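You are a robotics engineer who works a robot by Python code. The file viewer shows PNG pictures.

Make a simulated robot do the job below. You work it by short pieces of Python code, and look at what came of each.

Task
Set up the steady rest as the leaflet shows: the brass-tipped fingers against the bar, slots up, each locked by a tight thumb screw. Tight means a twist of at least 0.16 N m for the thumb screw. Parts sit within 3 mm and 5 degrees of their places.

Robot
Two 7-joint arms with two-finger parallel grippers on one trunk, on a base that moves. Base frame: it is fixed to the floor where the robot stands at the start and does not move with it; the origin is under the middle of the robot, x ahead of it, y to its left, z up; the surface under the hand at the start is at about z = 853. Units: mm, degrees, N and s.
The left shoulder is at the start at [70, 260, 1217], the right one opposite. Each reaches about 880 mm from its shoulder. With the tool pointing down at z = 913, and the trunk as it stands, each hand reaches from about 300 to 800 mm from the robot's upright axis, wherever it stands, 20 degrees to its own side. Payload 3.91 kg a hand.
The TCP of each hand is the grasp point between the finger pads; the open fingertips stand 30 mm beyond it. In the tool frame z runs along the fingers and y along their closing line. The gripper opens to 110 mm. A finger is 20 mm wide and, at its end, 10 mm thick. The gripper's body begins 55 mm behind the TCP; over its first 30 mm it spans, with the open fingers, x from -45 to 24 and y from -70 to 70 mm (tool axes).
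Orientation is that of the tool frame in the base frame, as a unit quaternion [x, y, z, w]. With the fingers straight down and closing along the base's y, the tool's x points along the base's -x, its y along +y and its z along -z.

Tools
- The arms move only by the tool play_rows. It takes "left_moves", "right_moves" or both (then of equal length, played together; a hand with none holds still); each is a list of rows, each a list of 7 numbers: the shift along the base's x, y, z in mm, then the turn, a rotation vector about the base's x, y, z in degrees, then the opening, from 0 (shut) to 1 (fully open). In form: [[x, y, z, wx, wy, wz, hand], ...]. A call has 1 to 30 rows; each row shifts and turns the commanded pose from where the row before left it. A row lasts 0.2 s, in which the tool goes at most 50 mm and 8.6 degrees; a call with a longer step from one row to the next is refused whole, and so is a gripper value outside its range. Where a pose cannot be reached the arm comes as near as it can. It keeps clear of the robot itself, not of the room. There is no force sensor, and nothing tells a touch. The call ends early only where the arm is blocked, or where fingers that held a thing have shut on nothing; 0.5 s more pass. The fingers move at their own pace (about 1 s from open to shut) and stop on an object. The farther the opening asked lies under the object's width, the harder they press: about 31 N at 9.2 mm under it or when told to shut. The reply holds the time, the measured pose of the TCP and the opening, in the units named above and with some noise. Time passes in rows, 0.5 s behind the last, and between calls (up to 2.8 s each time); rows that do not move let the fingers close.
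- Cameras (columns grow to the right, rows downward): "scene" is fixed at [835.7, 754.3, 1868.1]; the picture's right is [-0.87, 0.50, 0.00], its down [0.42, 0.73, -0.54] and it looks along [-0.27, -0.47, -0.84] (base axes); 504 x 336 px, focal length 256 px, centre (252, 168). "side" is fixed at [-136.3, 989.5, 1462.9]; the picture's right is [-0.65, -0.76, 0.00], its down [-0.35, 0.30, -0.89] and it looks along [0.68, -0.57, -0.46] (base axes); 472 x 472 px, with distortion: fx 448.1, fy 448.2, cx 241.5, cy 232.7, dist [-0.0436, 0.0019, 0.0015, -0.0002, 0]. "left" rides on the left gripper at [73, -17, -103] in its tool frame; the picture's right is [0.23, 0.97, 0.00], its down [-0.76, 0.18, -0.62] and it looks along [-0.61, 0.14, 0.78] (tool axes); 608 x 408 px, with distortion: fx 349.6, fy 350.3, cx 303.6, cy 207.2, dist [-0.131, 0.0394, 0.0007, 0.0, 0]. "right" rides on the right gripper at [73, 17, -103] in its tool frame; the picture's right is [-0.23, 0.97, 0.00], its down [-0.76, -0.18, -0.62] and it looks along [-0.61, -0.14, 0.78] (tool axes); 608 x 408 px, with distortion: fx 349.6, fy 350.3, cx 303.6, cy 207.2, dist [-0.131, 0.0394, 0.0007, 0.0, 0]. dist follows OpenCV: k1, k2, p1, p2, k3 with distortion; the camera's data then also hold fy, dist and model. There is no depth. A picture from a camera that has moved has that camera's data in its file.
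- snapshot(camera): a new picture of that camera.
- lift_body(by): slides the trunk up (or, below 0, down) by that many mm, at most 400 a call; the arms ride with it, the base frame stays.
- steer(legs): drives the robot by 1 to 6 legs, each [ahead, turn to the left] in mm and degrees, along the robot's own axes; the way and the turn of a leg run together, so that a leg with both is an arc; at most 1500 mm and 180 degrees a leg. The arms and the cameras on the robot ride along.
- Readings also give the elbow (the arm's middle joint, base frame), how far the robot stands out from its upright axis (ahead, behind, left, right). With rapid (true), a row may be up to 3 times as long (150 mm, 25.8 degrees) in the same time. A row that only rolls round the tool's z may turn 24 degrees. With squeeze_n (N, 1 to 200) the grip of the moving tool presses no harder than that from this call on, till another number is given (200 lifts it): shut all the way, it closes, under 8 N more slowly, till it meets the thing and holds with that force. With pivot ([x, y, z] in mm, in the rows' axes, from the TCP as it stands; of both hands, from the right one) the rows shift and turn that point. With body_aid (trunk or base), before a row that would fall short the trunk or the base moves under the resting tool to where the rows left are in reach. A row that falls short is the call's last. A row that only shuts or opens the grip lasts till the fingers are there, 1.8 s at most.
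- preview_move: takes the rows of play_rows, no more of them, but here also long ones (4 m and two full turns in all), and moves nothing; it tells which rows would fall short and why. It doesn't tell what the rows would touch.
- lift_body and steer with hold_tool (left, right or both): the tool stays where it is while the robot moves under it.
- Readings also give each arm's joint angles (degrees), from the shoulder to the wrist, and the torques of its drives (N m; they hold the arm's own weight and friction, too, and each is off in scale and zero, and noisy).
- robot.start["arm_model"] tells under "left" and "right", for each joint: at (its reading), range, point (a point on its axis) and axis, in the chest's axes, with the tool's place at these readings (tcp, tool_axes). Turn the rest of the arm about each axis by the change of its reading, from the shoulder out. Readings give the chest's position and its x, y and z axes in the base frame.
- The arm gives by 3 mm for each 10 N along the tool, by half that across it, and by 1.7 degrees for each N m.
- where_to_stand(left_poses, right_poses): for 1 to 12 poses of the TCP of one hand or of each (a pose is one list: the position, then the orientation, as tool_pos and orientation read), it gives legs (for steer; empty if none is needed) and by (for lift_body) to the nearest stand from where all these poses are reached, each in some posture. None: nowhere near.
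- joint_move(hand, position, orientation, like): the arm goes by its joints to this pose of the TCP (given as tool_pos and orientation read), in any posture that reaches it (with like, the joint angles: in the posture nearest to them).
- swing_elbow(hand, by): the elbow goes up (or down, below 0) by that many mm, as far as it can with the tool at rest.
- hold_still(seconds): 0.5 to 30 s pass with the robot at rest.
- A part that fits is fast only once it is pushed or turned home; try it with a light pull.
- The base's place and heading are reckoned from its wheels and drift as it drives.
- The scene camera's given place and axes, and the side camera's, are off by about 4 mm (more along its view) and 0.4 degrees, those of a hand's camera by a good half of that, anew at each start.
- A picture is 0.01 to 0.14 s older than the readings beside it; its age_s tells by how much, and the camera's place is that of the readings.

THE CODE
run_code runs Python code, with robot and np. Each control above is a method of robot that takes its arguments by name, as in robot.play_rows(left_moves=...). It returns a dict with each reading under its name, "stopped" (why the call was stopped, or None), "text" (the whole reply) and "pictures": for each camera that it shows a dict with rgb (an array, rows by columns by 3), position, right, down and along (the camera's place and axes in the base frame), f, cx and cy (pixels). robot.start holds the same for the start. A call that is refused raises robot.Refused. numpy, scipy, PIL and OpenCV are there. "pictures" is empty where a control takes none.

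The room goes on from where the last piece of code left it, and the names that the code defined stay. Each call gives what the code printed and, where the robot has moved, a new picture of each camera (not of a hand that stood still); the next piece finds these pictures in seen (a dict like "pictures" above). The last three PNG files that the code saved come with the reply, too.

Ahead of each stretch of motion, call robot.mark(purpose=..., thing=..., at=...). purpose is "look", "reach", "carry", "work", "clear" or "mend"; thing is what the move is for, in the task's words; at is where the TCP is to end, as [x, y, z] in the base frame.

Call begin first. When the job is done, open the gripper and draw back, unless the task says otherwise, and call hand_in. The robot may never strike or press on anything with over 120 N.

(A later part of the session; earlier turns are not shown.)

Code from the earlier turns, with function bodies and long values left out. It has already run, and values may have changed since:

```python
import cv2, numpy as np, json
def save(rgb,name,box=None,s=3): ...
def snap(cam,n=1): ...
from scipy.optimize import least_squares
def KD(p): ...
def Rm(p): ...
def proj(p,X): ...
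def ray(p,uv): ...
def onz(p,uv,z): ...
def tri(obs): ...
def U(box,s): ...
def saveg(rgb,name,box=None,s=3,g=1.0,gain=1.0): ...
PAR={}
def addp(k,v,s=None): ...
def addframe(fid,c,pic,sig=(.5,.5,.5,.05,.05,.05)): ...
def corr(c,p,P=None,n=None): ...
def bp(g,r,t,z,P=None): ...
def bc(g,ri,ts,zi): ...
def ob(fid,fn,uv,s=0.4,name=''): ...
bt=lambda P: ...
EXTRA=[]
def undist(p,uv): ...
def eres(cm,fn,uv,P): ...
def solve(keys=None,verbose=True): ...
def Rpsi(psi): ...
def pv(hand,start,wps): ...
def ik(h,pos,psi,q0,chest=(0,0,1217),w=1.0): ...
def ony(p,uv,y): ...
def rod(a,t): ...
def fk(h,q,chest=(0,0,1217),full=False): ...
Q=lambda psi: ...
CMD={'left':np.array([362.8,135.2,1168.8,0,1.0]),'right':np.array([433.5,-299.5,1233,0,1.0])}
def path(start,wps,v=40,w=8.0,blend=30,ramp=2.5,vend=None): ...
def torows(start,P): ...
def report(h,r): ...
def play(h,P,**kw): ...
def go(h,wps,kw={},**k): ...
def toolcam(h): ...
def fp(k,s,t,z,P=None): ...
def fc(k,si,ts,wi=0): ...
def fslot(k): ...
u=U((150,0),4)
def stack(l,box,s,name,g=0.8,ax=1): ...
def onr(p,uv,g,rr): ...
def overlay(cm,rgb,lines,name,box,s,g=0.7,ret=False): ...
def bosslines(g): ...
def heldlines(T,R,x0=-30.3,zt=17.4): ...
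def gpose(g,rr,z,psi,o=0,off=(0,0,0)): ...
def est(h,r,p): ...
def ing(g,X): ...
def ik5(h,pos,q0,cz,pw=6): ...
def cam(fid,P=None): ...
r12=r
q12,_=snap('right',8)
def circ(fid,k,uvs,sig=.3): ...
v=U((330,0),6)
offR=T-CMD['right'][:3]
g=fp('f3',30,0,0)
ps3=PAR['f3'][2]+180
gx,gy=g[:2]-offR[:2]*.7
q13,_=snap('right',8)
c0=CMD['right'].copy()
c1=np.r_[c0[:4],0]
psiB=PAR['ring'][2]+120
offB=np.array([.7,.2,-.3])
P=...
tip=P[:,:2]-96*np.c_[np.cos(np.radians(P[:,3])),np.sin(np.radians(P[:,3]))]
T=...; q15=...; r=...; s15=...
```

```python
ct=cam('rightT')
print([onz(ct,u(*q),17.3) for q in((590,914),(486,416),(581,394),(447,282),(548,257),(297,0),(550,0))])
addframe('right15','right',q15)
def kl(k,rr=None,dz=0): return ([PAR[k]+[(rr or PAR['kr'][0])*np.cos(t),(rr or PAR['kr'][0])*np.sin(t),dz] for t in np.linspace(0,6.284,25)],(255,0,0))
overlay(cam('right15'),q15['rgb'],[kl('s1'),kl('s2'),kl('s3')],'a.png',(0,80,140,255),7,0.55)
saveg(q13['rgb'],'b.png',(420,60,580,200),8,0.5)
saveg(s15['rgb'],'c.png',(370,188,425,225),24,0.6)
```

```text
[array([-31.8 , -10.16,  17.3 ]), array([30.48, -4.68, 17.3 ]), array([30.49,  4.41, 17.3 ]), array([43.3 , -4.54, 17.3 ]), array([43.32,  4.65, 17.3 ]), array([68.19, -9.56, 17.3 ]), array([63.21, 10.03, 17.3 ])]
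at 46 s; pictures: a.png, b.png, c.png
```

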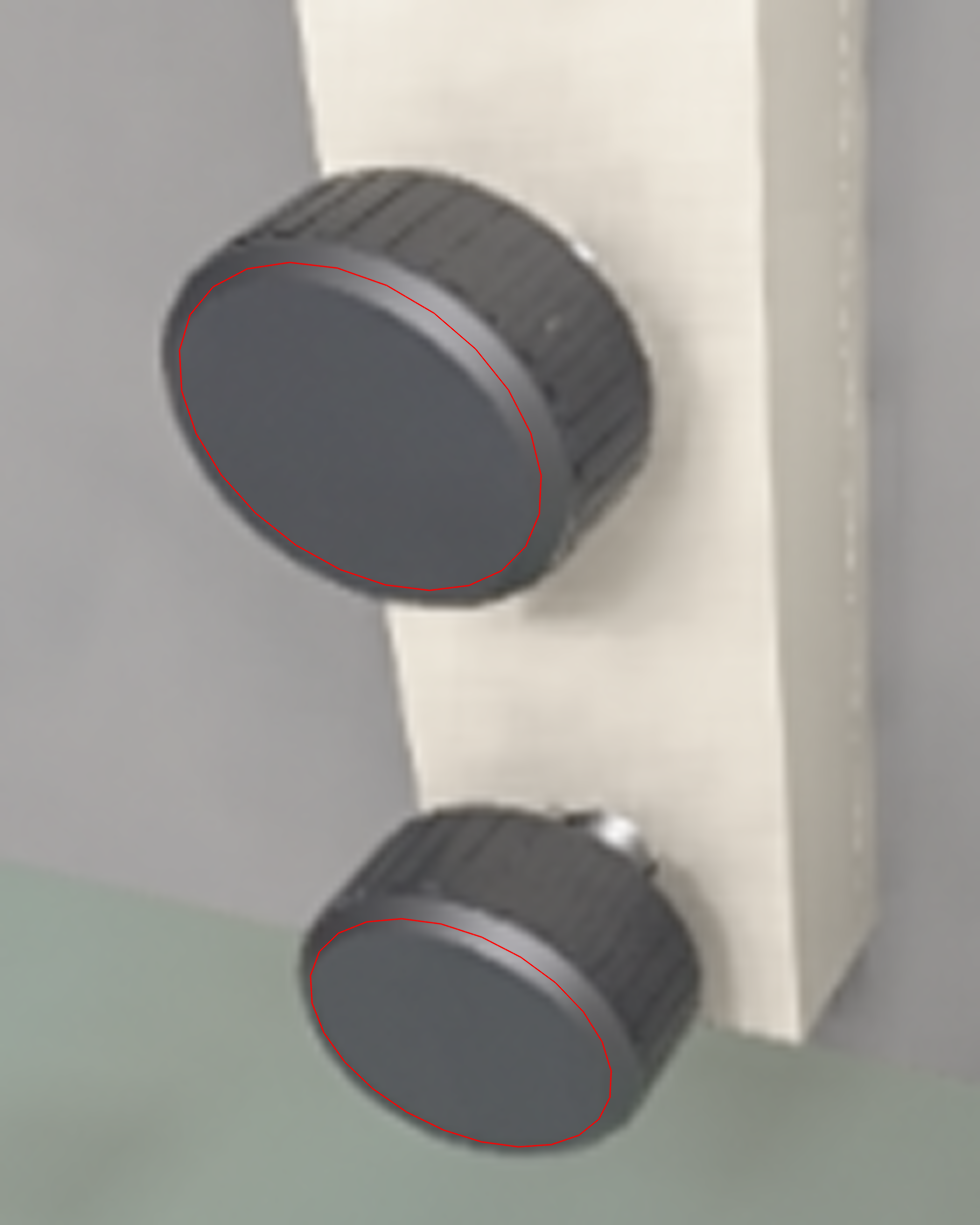

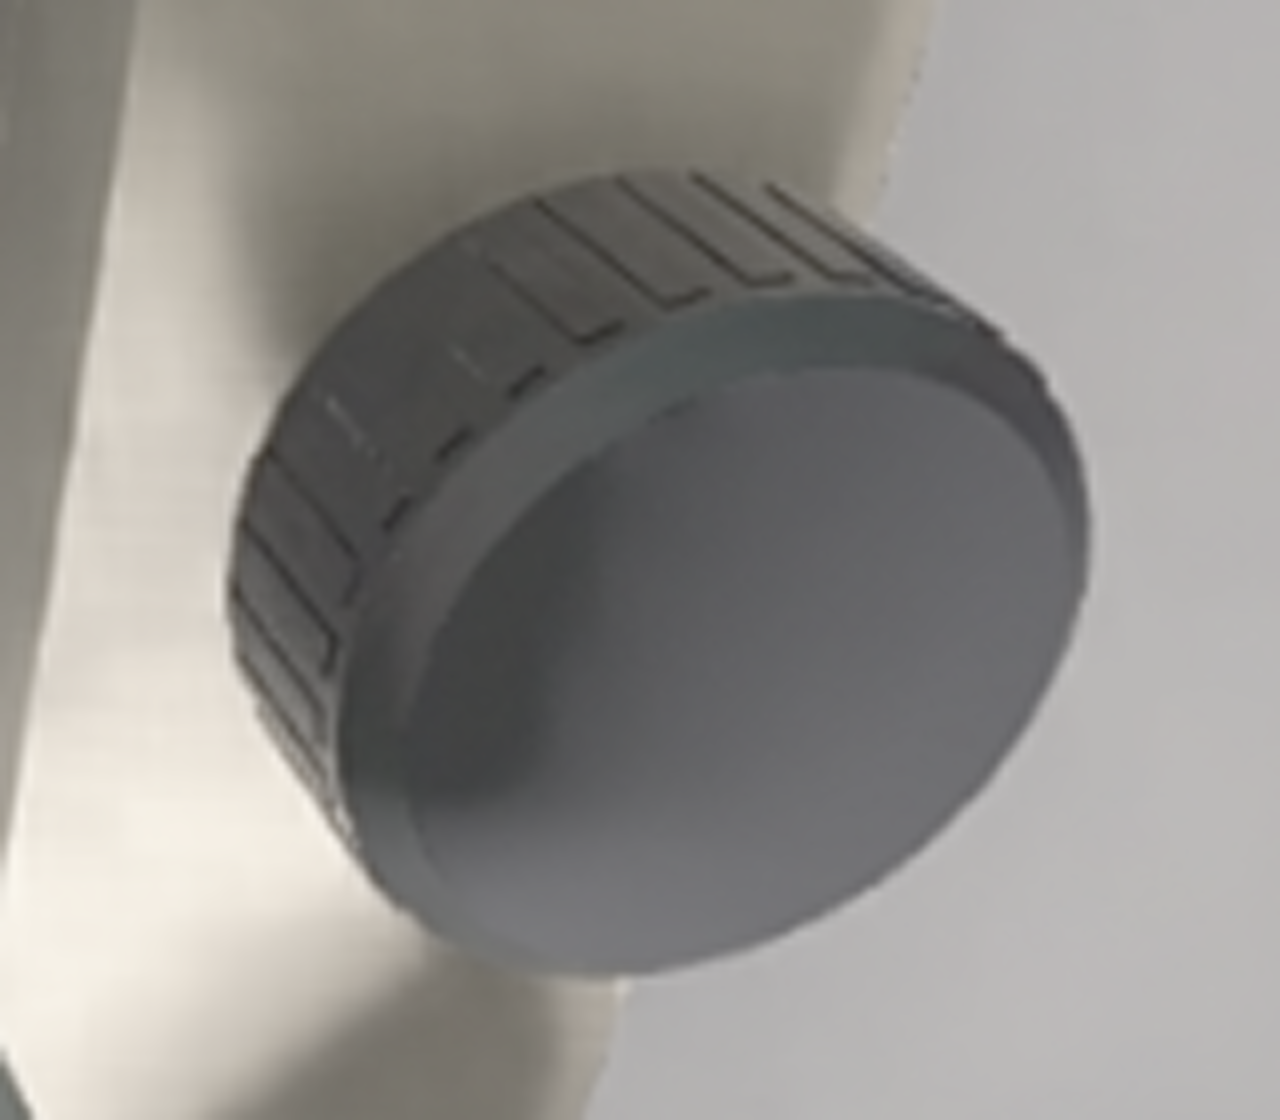

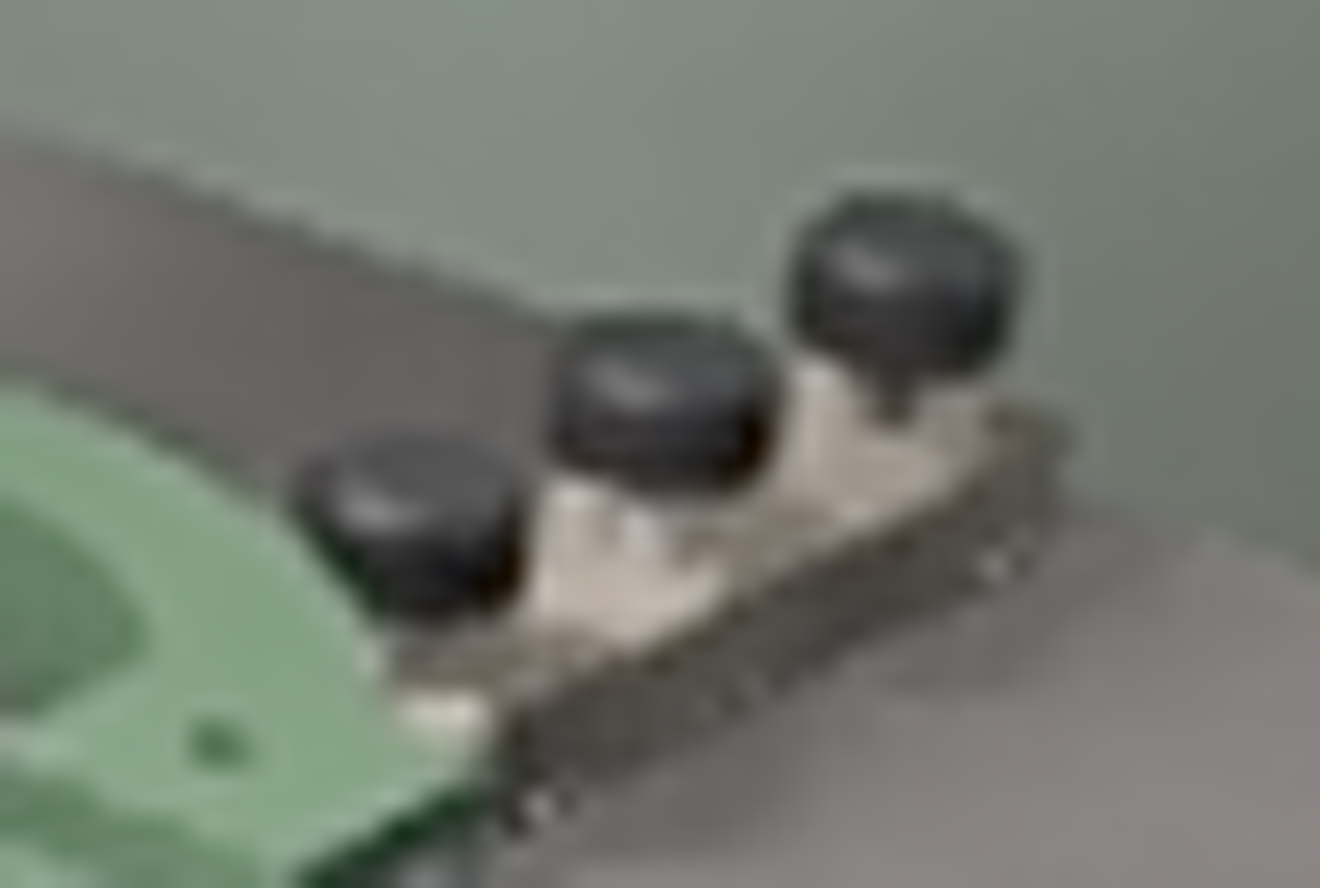

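```python
offB=np.array([1.9,0.3,-0.2])
e=gpose('B',117.6,939.6,psiB+.15,0,offB*0.85)
robot.mark(purpose='work',thing='third brass-tipped finger',at=[float(x) for x in e[:3]])
rs=[205.5,200,194.5,189,183,175,165,154,143,133,126,121.5,119]
r=play('right',[gpose('B',x,939.6,psiB+.15,0,offB) for x in rs]+[e]);r16=r
q16,_=snap('right',6);s16,_=snap('side',8);c16,_=snap('scene',8)
T,R=est('right',r16,q16);print('tcp',ing('B',T),'cmd',ing('B',CMD['right'][:3]))
saveg(q16['rgb'],'a.png',(150,0,500,290),4,0.7)
saveg(c16['rgb'],'b.png',(185,100,255,160),16,0.7)
```

```text
right t 49.0 stop None cmd [ 596.19 -123.62  939.77  300.36    0.  ] err [ 0.31 -0.58  1.13] [-0.04  0.16 -0.37] open 19.7
  q [-37.4, 129.5, -10.1, 106.1, -31.3, 16.8, -125.3] tau [11.05, 10.71, 4.44, -2.11, 0.25, 0.31, 0.06] elbow [478.3, -233.7, 1385.2]
tcp [118.19  -1.14 940.34] cmd [117.01  -1.52 939.77]
at 49 s; pictures: scene, right, side, a.png, b.png
```

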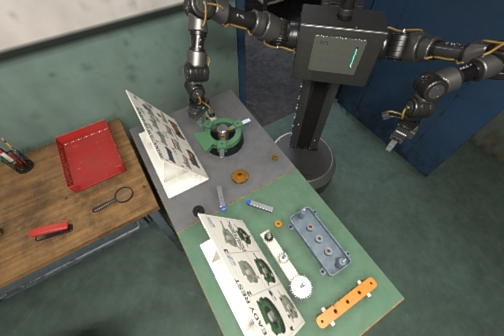

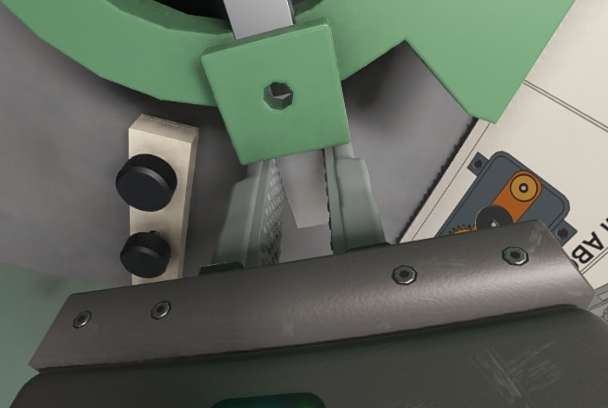

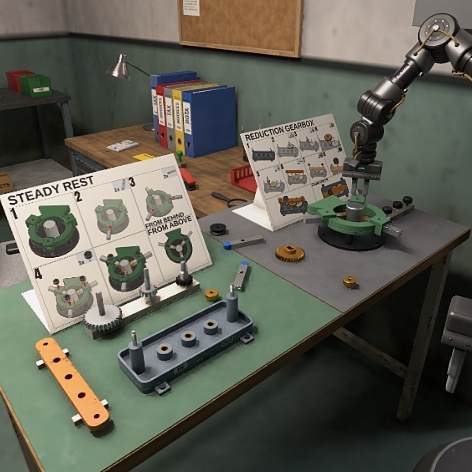

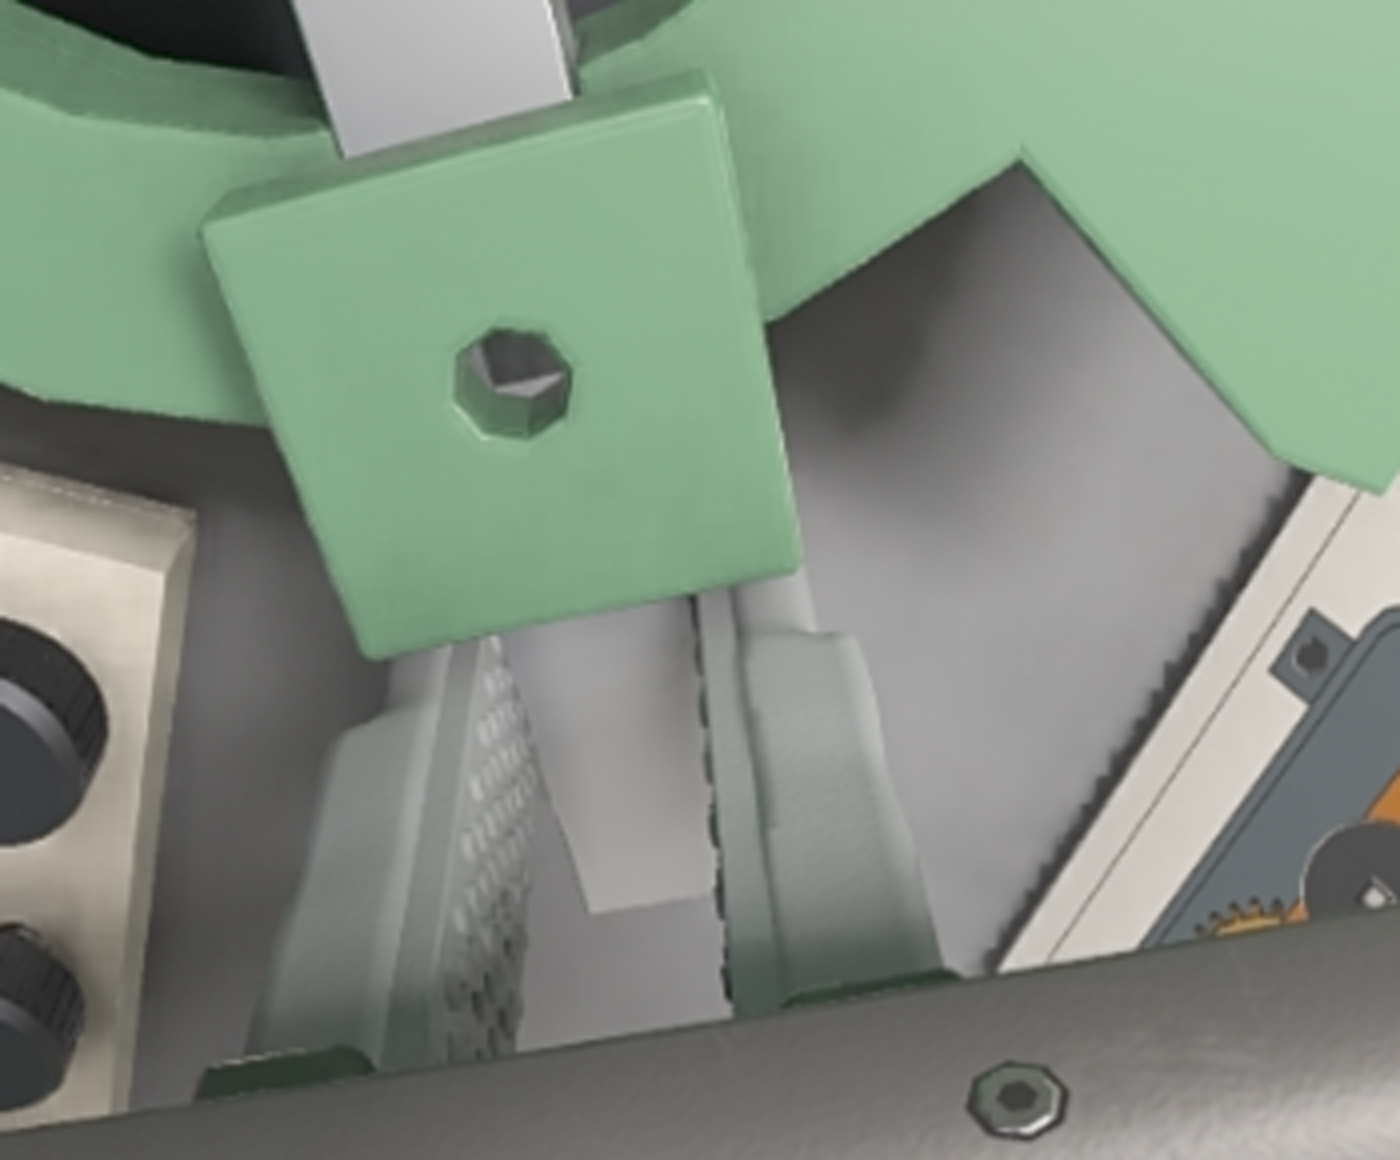

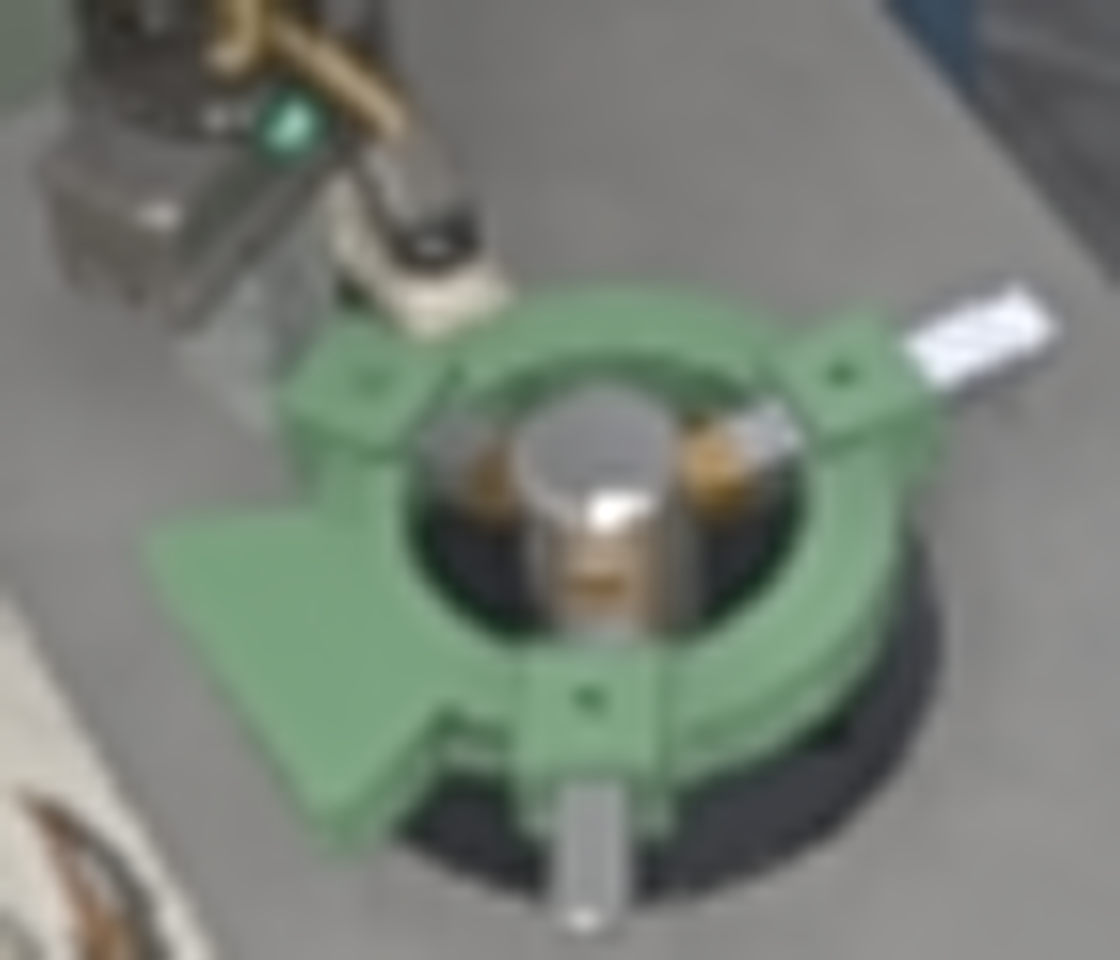

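```python
addframe('right16','right',q16)
for fn,q in((bc('B',0,0,4),(513,382)),(bc('B',2,-1,4),(199,231)),(bc('B',2,1,4),(719,93)),(bc('B',1,-1,4),(364,664)),(bc('B',1,1,4),(804,570))):ob('right16',fn,u(*q),.6)
v=U((0,80),7)
circ('right15','s2',[v(*q) for q in((290,272),(400,310),(480,378),(525,450),(178,360))])
circ('right15','s1',[v(*q) for q in((400,922),(490,945),(570,1005),(603,1070),(310,990))])
v=U((420,60),8)
circ('right13','s2',[v(*q) for q in((850,366),(690,402),(1000,422),(1068,570),(410,800),(460,585))])
solve(verbose=False)
for k in('odo','m_right','ring','boss','s1','s2','s3','kr','n_right15','n_right16','zt'):print(k,PAR[k])
ct=cam('rightT');print('hole in tool',onz(ct,u(513,382),5.6))
c16_,c15_=cam('right16'),cam('right15')
b0=onz(c16_,u(197,512),853.1);print('rack corner',b0,[onz(c16_,u(165,573),z) for z in(865,868,871)])
v=U((0,80),7);b0=onz(c15_,v(878,925),853.1);print('rack corner',b0,[onz(c15_,v(800,1043),z) for z in(865,868,871)])
def screwlines(k): return [kl(k),kl(k,15.3,-2),kl(k,15.3,-15),kl(k,4,-30)]
overlay(c16_,q16['rgb'],screwlines('s2')+screwlines('s3'),'a.png',(100,105,220,290),6.5,0.55)
overlay(c15_,q15['rgb'],screwlines('s1')+screwlines('s2'),'b.png',(0,80,140,255),7,0.55)
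overlay(cam('right13'),q13['rgb'],screwlines('s2'),'c.png',(420,60,580,200),7,0.55)
```

```text
odo [ 2.09 -0.94 -0.92]
m_right [ 0.72 -0.95 -4.76 -0.17 -0.04  0.03]
ring [538.57 -21.76 180.19]
boss [ 81.89 104.35  63.82  20.5   81.66  44.69]
s1 [ 523.38 -297.33  898.62]
s2 [ 523.41 -237.3   898.65]
s3 [ 523.13 -176.84  898.64]
kr [13.04]
n_right15 [ 0.14 -0.22 -0.22  0.   -0.01  0.  ]
n_right16 [ 0.01 -0.03  0.61  0.    0.01 -0.01]
zt [853.12]
hole in tool [37.17  0.59  5.6 ]
rack corner [ 541.26 -157.03  853.1 ] [array([ 539.96, -161.56,  865.  ]), array([ 540.56, -159.7 ,  868.  ]), array([ 541.16, -157.84,  871.  ])]
rack corner [ 542.18 -317.23  853.1 ] [array([ 538.38, -324.74,  865.  ]), array([ 539.78, -321.48,  868.  ]), array([ 541.18, -318.22,  871.  ])]
at 49 s; pictures: a.png, b.png, c.png
```

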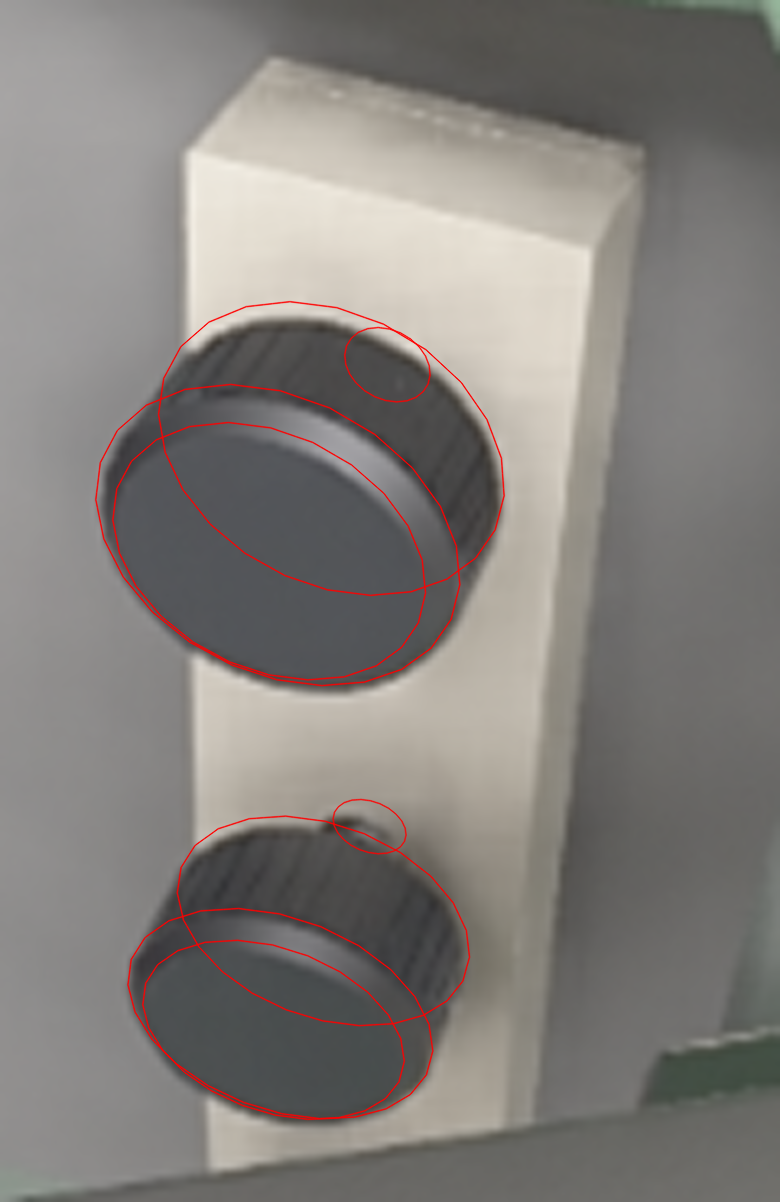

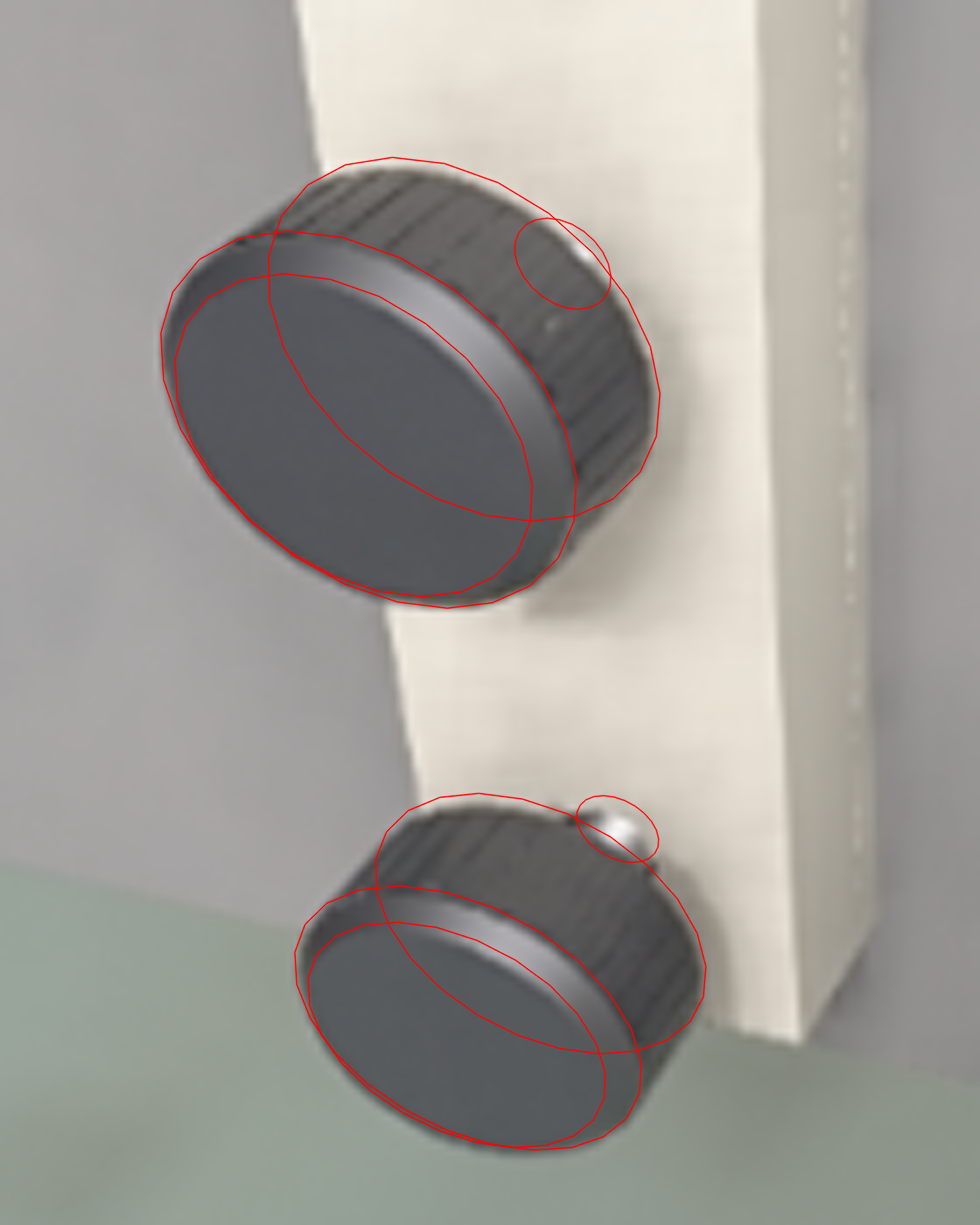

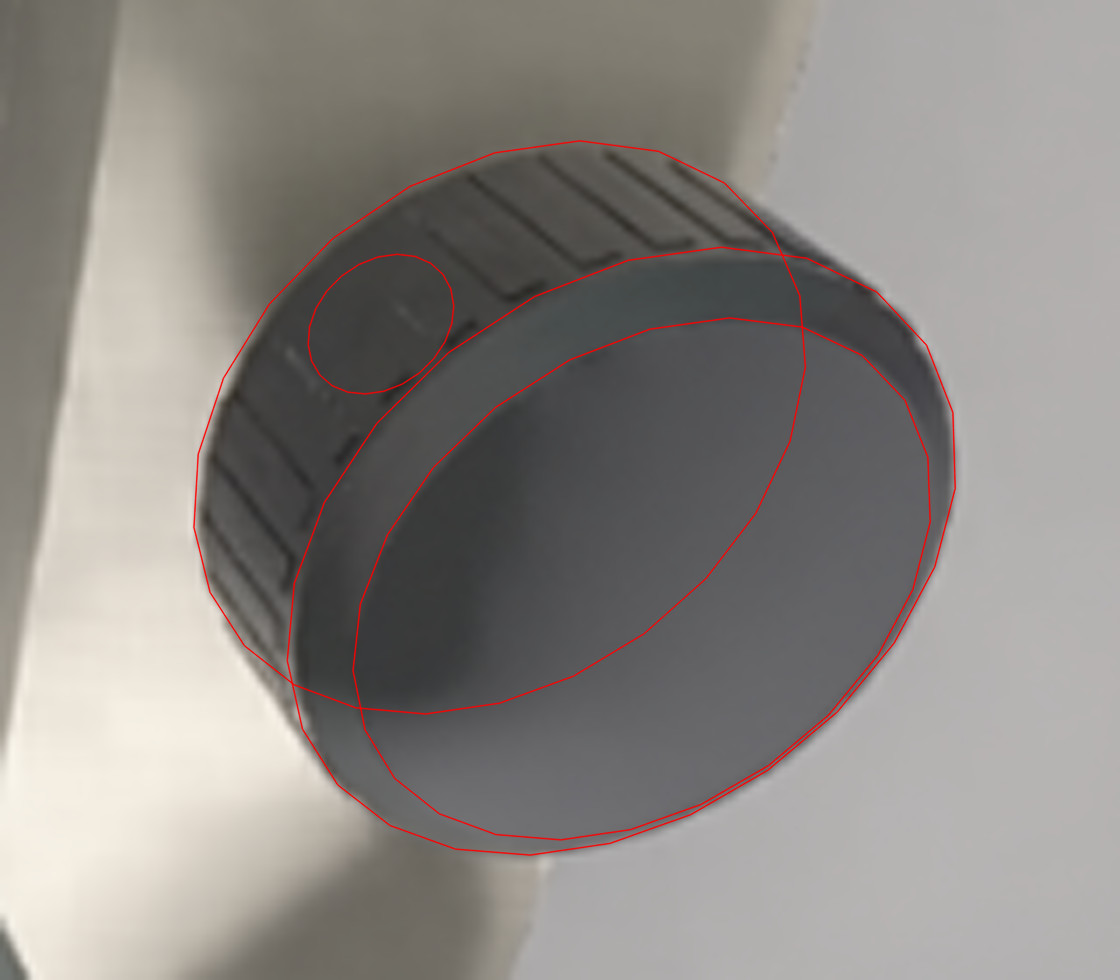

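```python
c0=CMD['right'].copy();c1=np.r_[c0[:4],.42]
robot.mark(purpose='clear',thing='third brass-tipped finger',at=[float(x) for x in c0[:3]])
r=play('right',[c1])
s=PAR['s3']+[0.1,-0.3,0];offS=np.array([0.9,0,-0.4])
robot.mark(purpose='reach',thing='first thumb screw',at=[float(s[0]),float(s[1]),914])
sx,sy=s[:2]-offS[:2]
P=path(c1,[[c0[0]+1,c0[1]-2,972,c0[3],.42],[sx,sy,968,312,.42],[sx,sy,914.2,312,.42]],v=26,w=8,blend=[14,20],ramp=2.2)
r=play('right',P);r17=r
q17,_=snap('right',6)
T,R=est('right',r17,q17);print(T,s)
ct=cam('rightT')
def tl(x,y,z,rr,col=(255,0,0)): return ([[x+rr*np.cos(t),y+rr*np.sin(t),z] for t in np.linspace(0,6.284,33)],col)
overlay(ct,q17['rgb'],[tl(0,0,15.3,13.04),tl(0,0,17.3,15)],'a.png',(200,60,420,240),6,0.55)
```

```text
right t 49.9 stop None cmd [ 596.19 -123.62  939.77  300.36    0.42] err [ 1.41 -0.18 -0.17] [-0.1   0.06  0.15] open 45.9
  q [-37.6, 129.6, -10.0, 106.1, -31.2, 16.9, -125.7] tau [10.39, 9.63, 3.44, -2.34, -0.04, -0.04, 0.08] elbow [477.9, -232.6, 1384.1]
right t 52.1 stop None cmd [ 522.33 -177.14  914.2   312.      0.42] err [1.07 2.14 0.5 ] [-0.26 -0.01 -0.26] open 45.9
  q [-28.2, 123.8, -21.7, 121.5, -30.6, 2.6, -137.9] tau [7.4, 10.99, 3.47, -0.62, -0.06, 0.07, 0.08] elbow [464.3, -287.7, 1380.2]
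[ 522.72 -175.65  914.47] [ 523.23 -177.14  898.64]
at 52 s; pictures: scene, right, side, a.png
```

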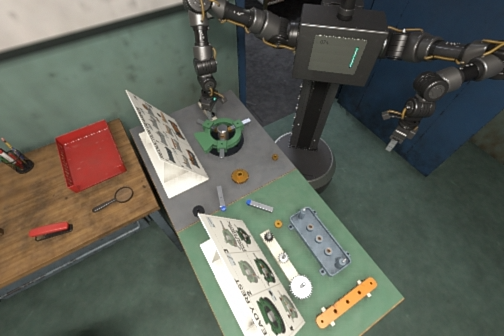

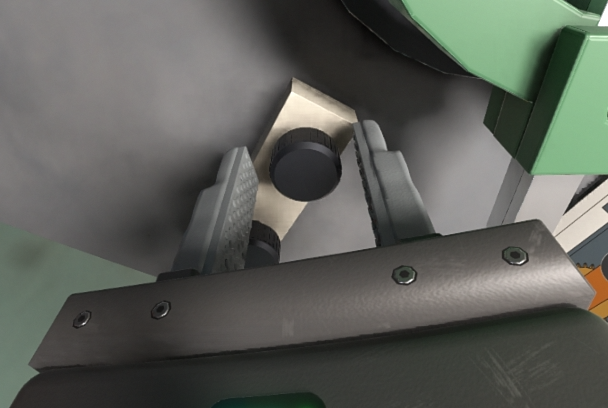

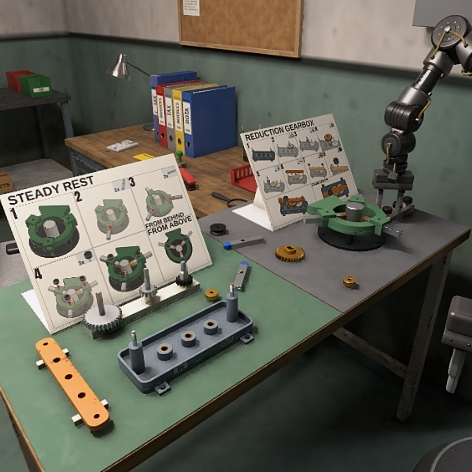

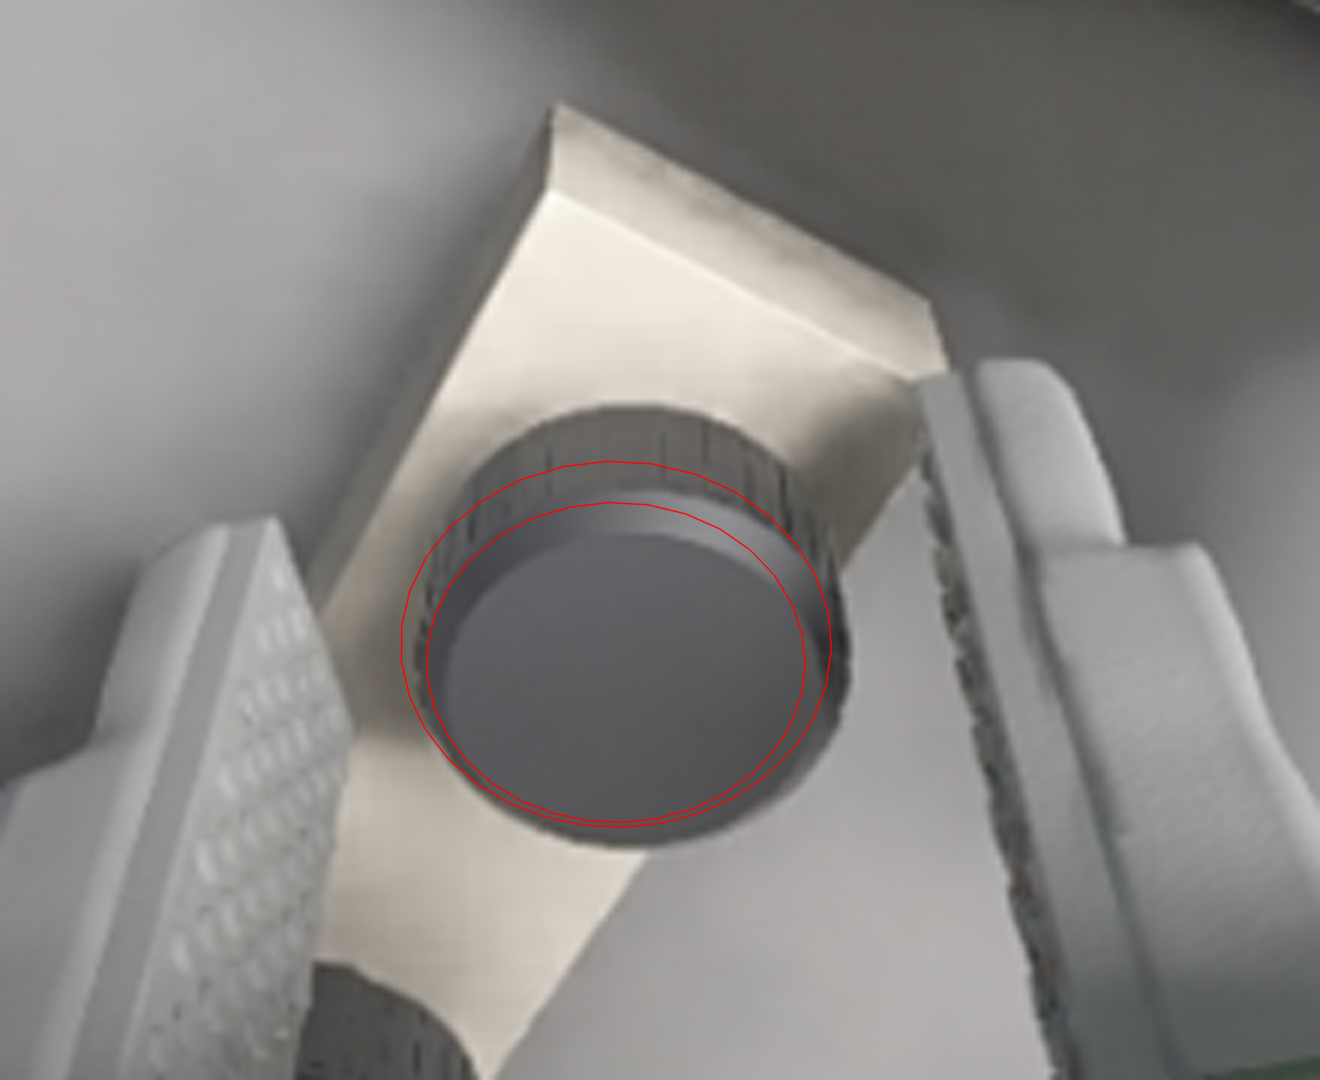

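```python
from scipy.ndimage import map_coordinates, gaussian_filter
def edgefind(rgb,uv,nrm,rad=3,sign=0):
    im=np.sqrt(np.asarray(rgb,float)+4)
    ts=np.arange(-rad-1,rad+1.01,.25);out=[];st=[]
    for p,n in zip(uv,nrm):
        xy=p+ts[:,None]*n;tn=np.array([-n[1],n[0]])
        pr=np.mean([[map_coordinates(im[...,c],[(xy+k*tn)[:,1],(xy+k*tn)[:,0]],order=1,mode='nearest') for c in range(3)] for k in(-1,0,1)],0)
        d=pr[:,6:]-pr[:,:-6];gm=np.linalg.norm(d,axis=0) if sign==0 else np.maximum(0,sign*d.mean(0));tt=ts[3:-3]
        i=np.argmax(gm);lo,hi=max(0,i-3),min(len(gm),i+4);w=np.maximum(gm[lo:hi]-.5*gm[i],1e-9)
        out.append(p+n*(tt[lo:hi]@w/w.sum()));st.append(gm[i])
    return np.array(out),np.array(st)
def arc(cm,c,rr,ang,dz=0):
    f=lambda r_:proj(cm,np.c_[c[0]+r_*np.cos(ang),c[1]+r_*np.sin(ang),np.full(len(ang),c[2]+dz)])
    p=f(rr);g=lambda e:proj(cm,np.c_[c[0]+rr*np.cos(ang+e),c[1]+rr*np.sin(ang+e),np.full(len(ang),c[2]+dz)])
    t=g(.01)-g(-.01);n=np.c_[-t[:,1],t[:,0]];n/=np.linalg.norm(n,axis=1)[:,None];n*=np.sign(np.sum(n*(f(rr+.1)-p),1))[:,None];return p,n
def knobfit(rgb,c,freez=False,name=None):
    ct=cam('rightT');c=np.array(c,float)
    arcs=[(13.04,0,np.radians(np.arange(-50,71,6))),(15.0,2,np.radians(np.arange(135,246,5)))]
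    for rad in(3,2,1.5):
        E=[]
        for rr,dz,an in arcs:
            p,n=arc(ct,c,rr,an,dz);e,st=edgefind(rgb,p,n,rad,1 if dz else 0);E.append((e,n))
        def f(x):
            cc=x if freez else np.r_[x,c[2]]
            return np.concatenate([np.sum((arc(ct,cc,rr,an,dz)[0]-e)*n,1) for (rr,dz,an),(e,n) in zip(arcs,E)])
        s=least_squares(f,c if freez else c[:2],loss='soft_l1',f_scale=.3);c[:len(s.x)]=s.x
    if name:overlay(ct,rgb,[tl(*c,13.04),tl(c[0],c[1],c[2]+2,15),tl(c[0],c[1],c[2]+14,15)],name,(200,60,420,240),6,0.55)
    return c,np.median(abs(s.fun))
print(knobfit(q17['rgb'],[-2.4,.8,15.6],True));k,e=knobfit(q17['rgb'],[-2.4,.8,15.6],False,'a.png');print(k,e)
```

```text
(array([-3.13,  0.47, 16.55]), np.float64(0.09769240136274901))
[-2.56  0.64 15.6 ] 0.21803377472443083
at 52 s; pictures: a.png
```

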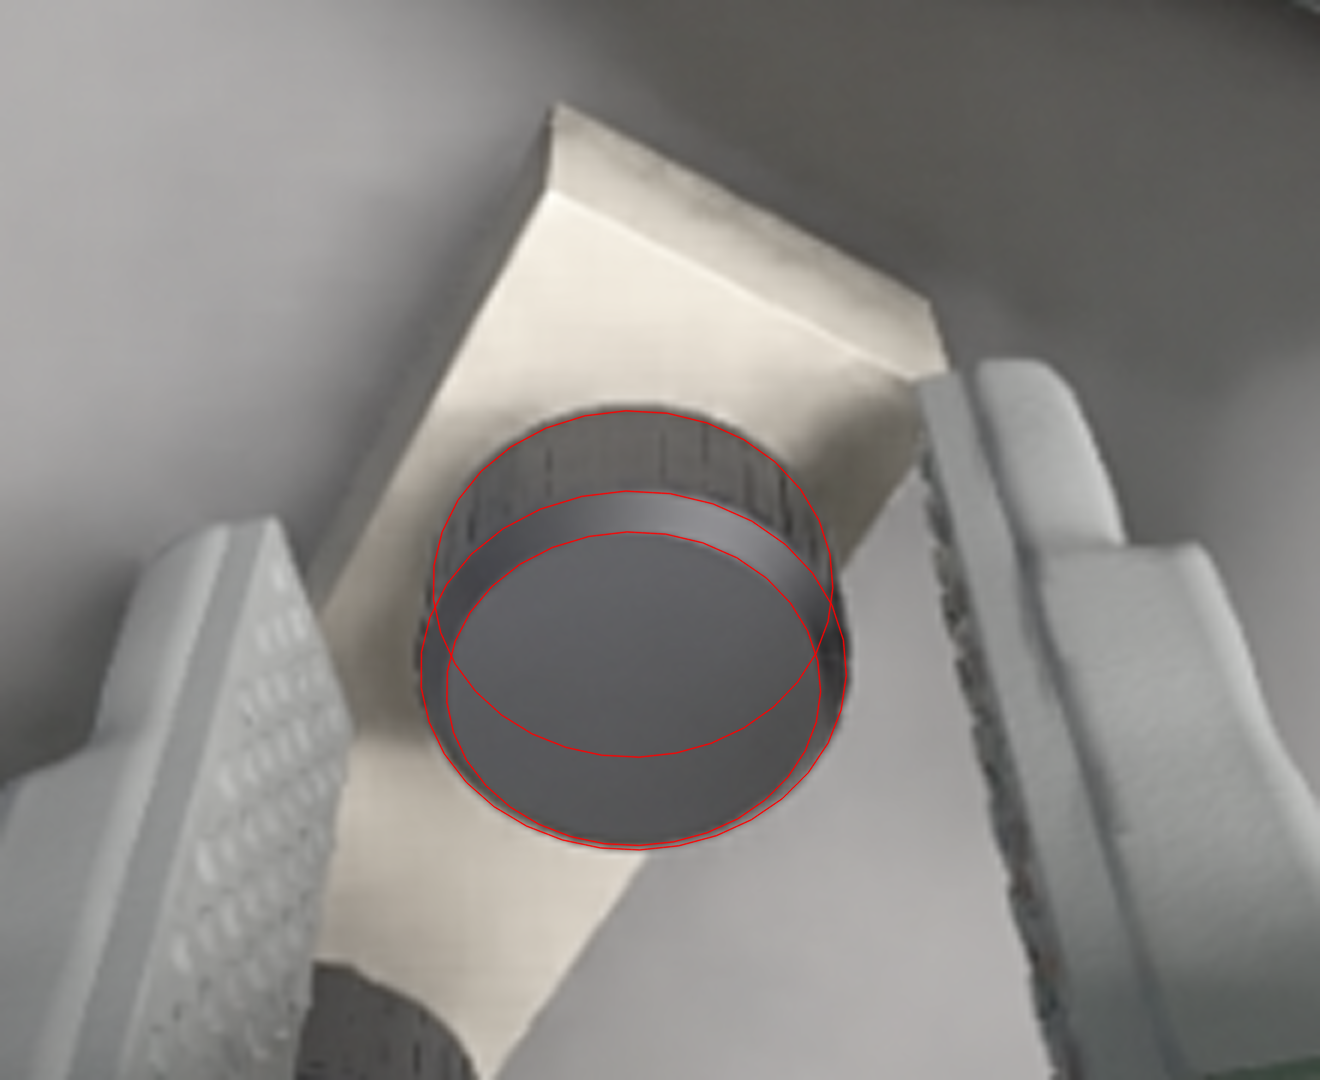

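```python
c0=CMD['right'].copy();d=Rpsi(c0[3]).apply([-2.6,.5,0]);c1=c0.copy();c1[:3]+=d;c1[2]-=.4
robot.mark(purpose='reach',thing='first thumb screw',at=[float(x) for x in c1[:3]])
r=play('right',[np.r_[c1[:4],.37],np.r_[c1[:4],.31],np.r_[c1[:4],0]],squeeze_n=16);r18=r
q18,_=snap('right',6)
print(knobfit(q18['rgb'],[0,0,15.3],True),knobfit(q18['rgb'],[0,0,15.3],False,'a.png'),est('right',r18,q18)[0])
```

```text
right t 53.2 stop None cmd [ 524.44 -178.74  913.8   312.      0.  ] err [ 0.26  1.04 -0.4 ] [-0.15 -0.06  0.2 ] open 29.3
  q [-28.1, 123.6, -22.1, 120.8, -30.5, 3.1, -139.1] tau [7.22, 11.63, 3.28, -0.56, -0.14, -0.04, 0.1] elbow [464.7, -289.2, 1381.3]
(array([ 0.87, -0.26, 15.86]), np.float64(0.0927424312958499)) (array([ 1.19, -0.16, 15.3 ]), np.float64(0.17961491732896195)) [ 524.69 -178.01  914.13]
at 53 s; pictures: scene, right, side, a.png
```

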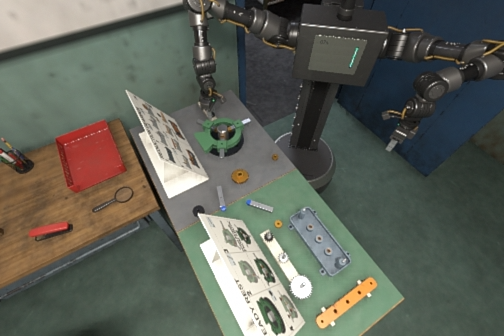

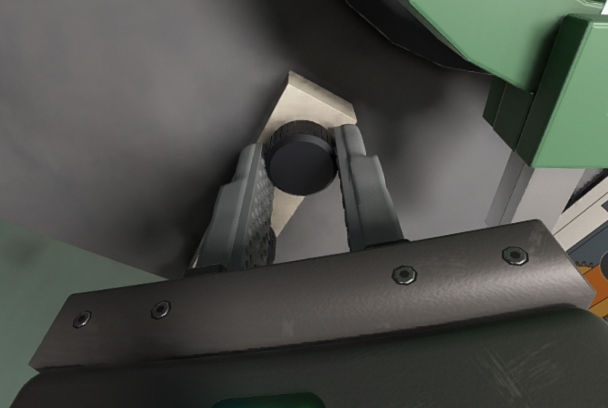

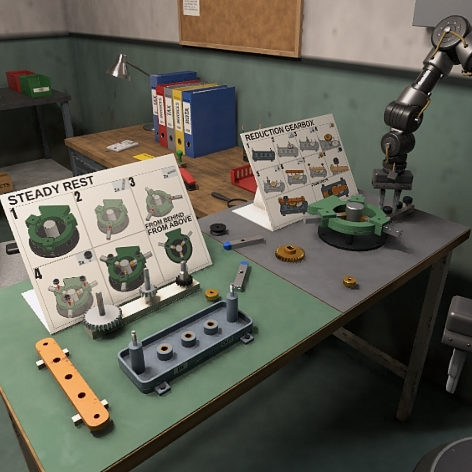

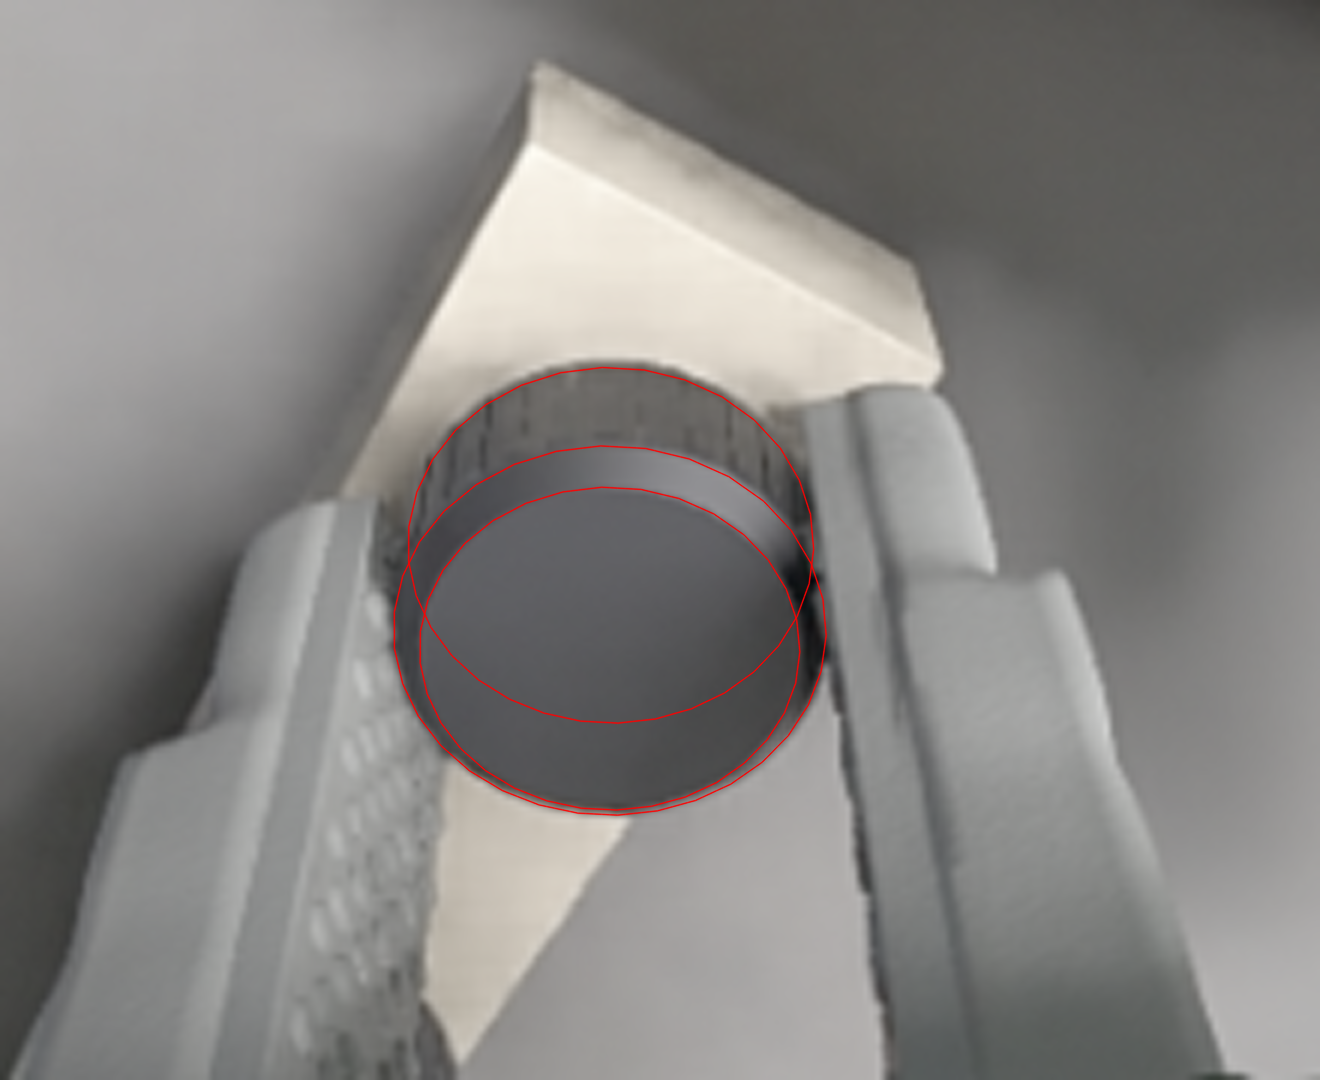

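```python
c0=CMD['right'].copy();kn=np.array([1.0,-.15,0])
def spose(g,z,psi,o=0,off=np.zeros(3),kn=kn):
    p=bp(g,PAR['boss'][0],0,0)-Rpsi(psi).apply(kn);return [p[0]-off[0],p[1]-off[1],z-off[2],psi,o]
offS=np.array([.6,.4,0])
P=path(c0,[[c0[0],c0[1],960,c0[3],0],[c0[0]+10,c0[1]+45,1024,c0[3]+10,0],spose('C',1024,355,0,offS),spose('C',1002,355,0,offS)],v=30,w=8,blend=[18,25,14],ramp=3.2)
o=robot.preview_move(right_moves=torows(c0,np.vstack([P,spose('C',965,362,0,offS)])));print(o['text'])
if 'every row' in o['text']:
    robot.mark(purpose='carry',thing='first thumb screw',at=[float(x) for x in spose('C',985,355)[:3]])
    r=play('right',P);r19=r
    q19,_=snap('right',6);s19,_=snap('side',10)
    print(knobfit(q19['rgb'],[1,0,15.6],True),est('right',r19,q19)[0])
    addframe('right19','right',q19)
    overlay(cam('right19'),q19['rgb'],bosslines('C')[::2],'a.png',(200,40,420,220),6,0.6)
    saveg(s19['rgb'],'b.png',(300,175,360,230),20,0.7)
```

```text
every row is in reach
right t 56.5 stop None cmd [ 579.68   48.96 1002.    355.      0.  ] err [ 0.62  1.44 -1.  ] [ 0.    0.11 -0.04] open 29.2
  q [-47.3, 142.6, 16.7, 99.8, -42.2, 25.7, -164.9] tau [15.42, 6.0, 4.14, -2.72, -0.11, -0.05, 0.08] elbow [476.7, -126.9, 1401.3]
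(array([ 0.79, -0.11, 15.82]), np.float64(0.2019708146520026)) [ 579.26   49.47 1001.14]
at 57 s; pictures: scene, right, side, a.png, b.png
```

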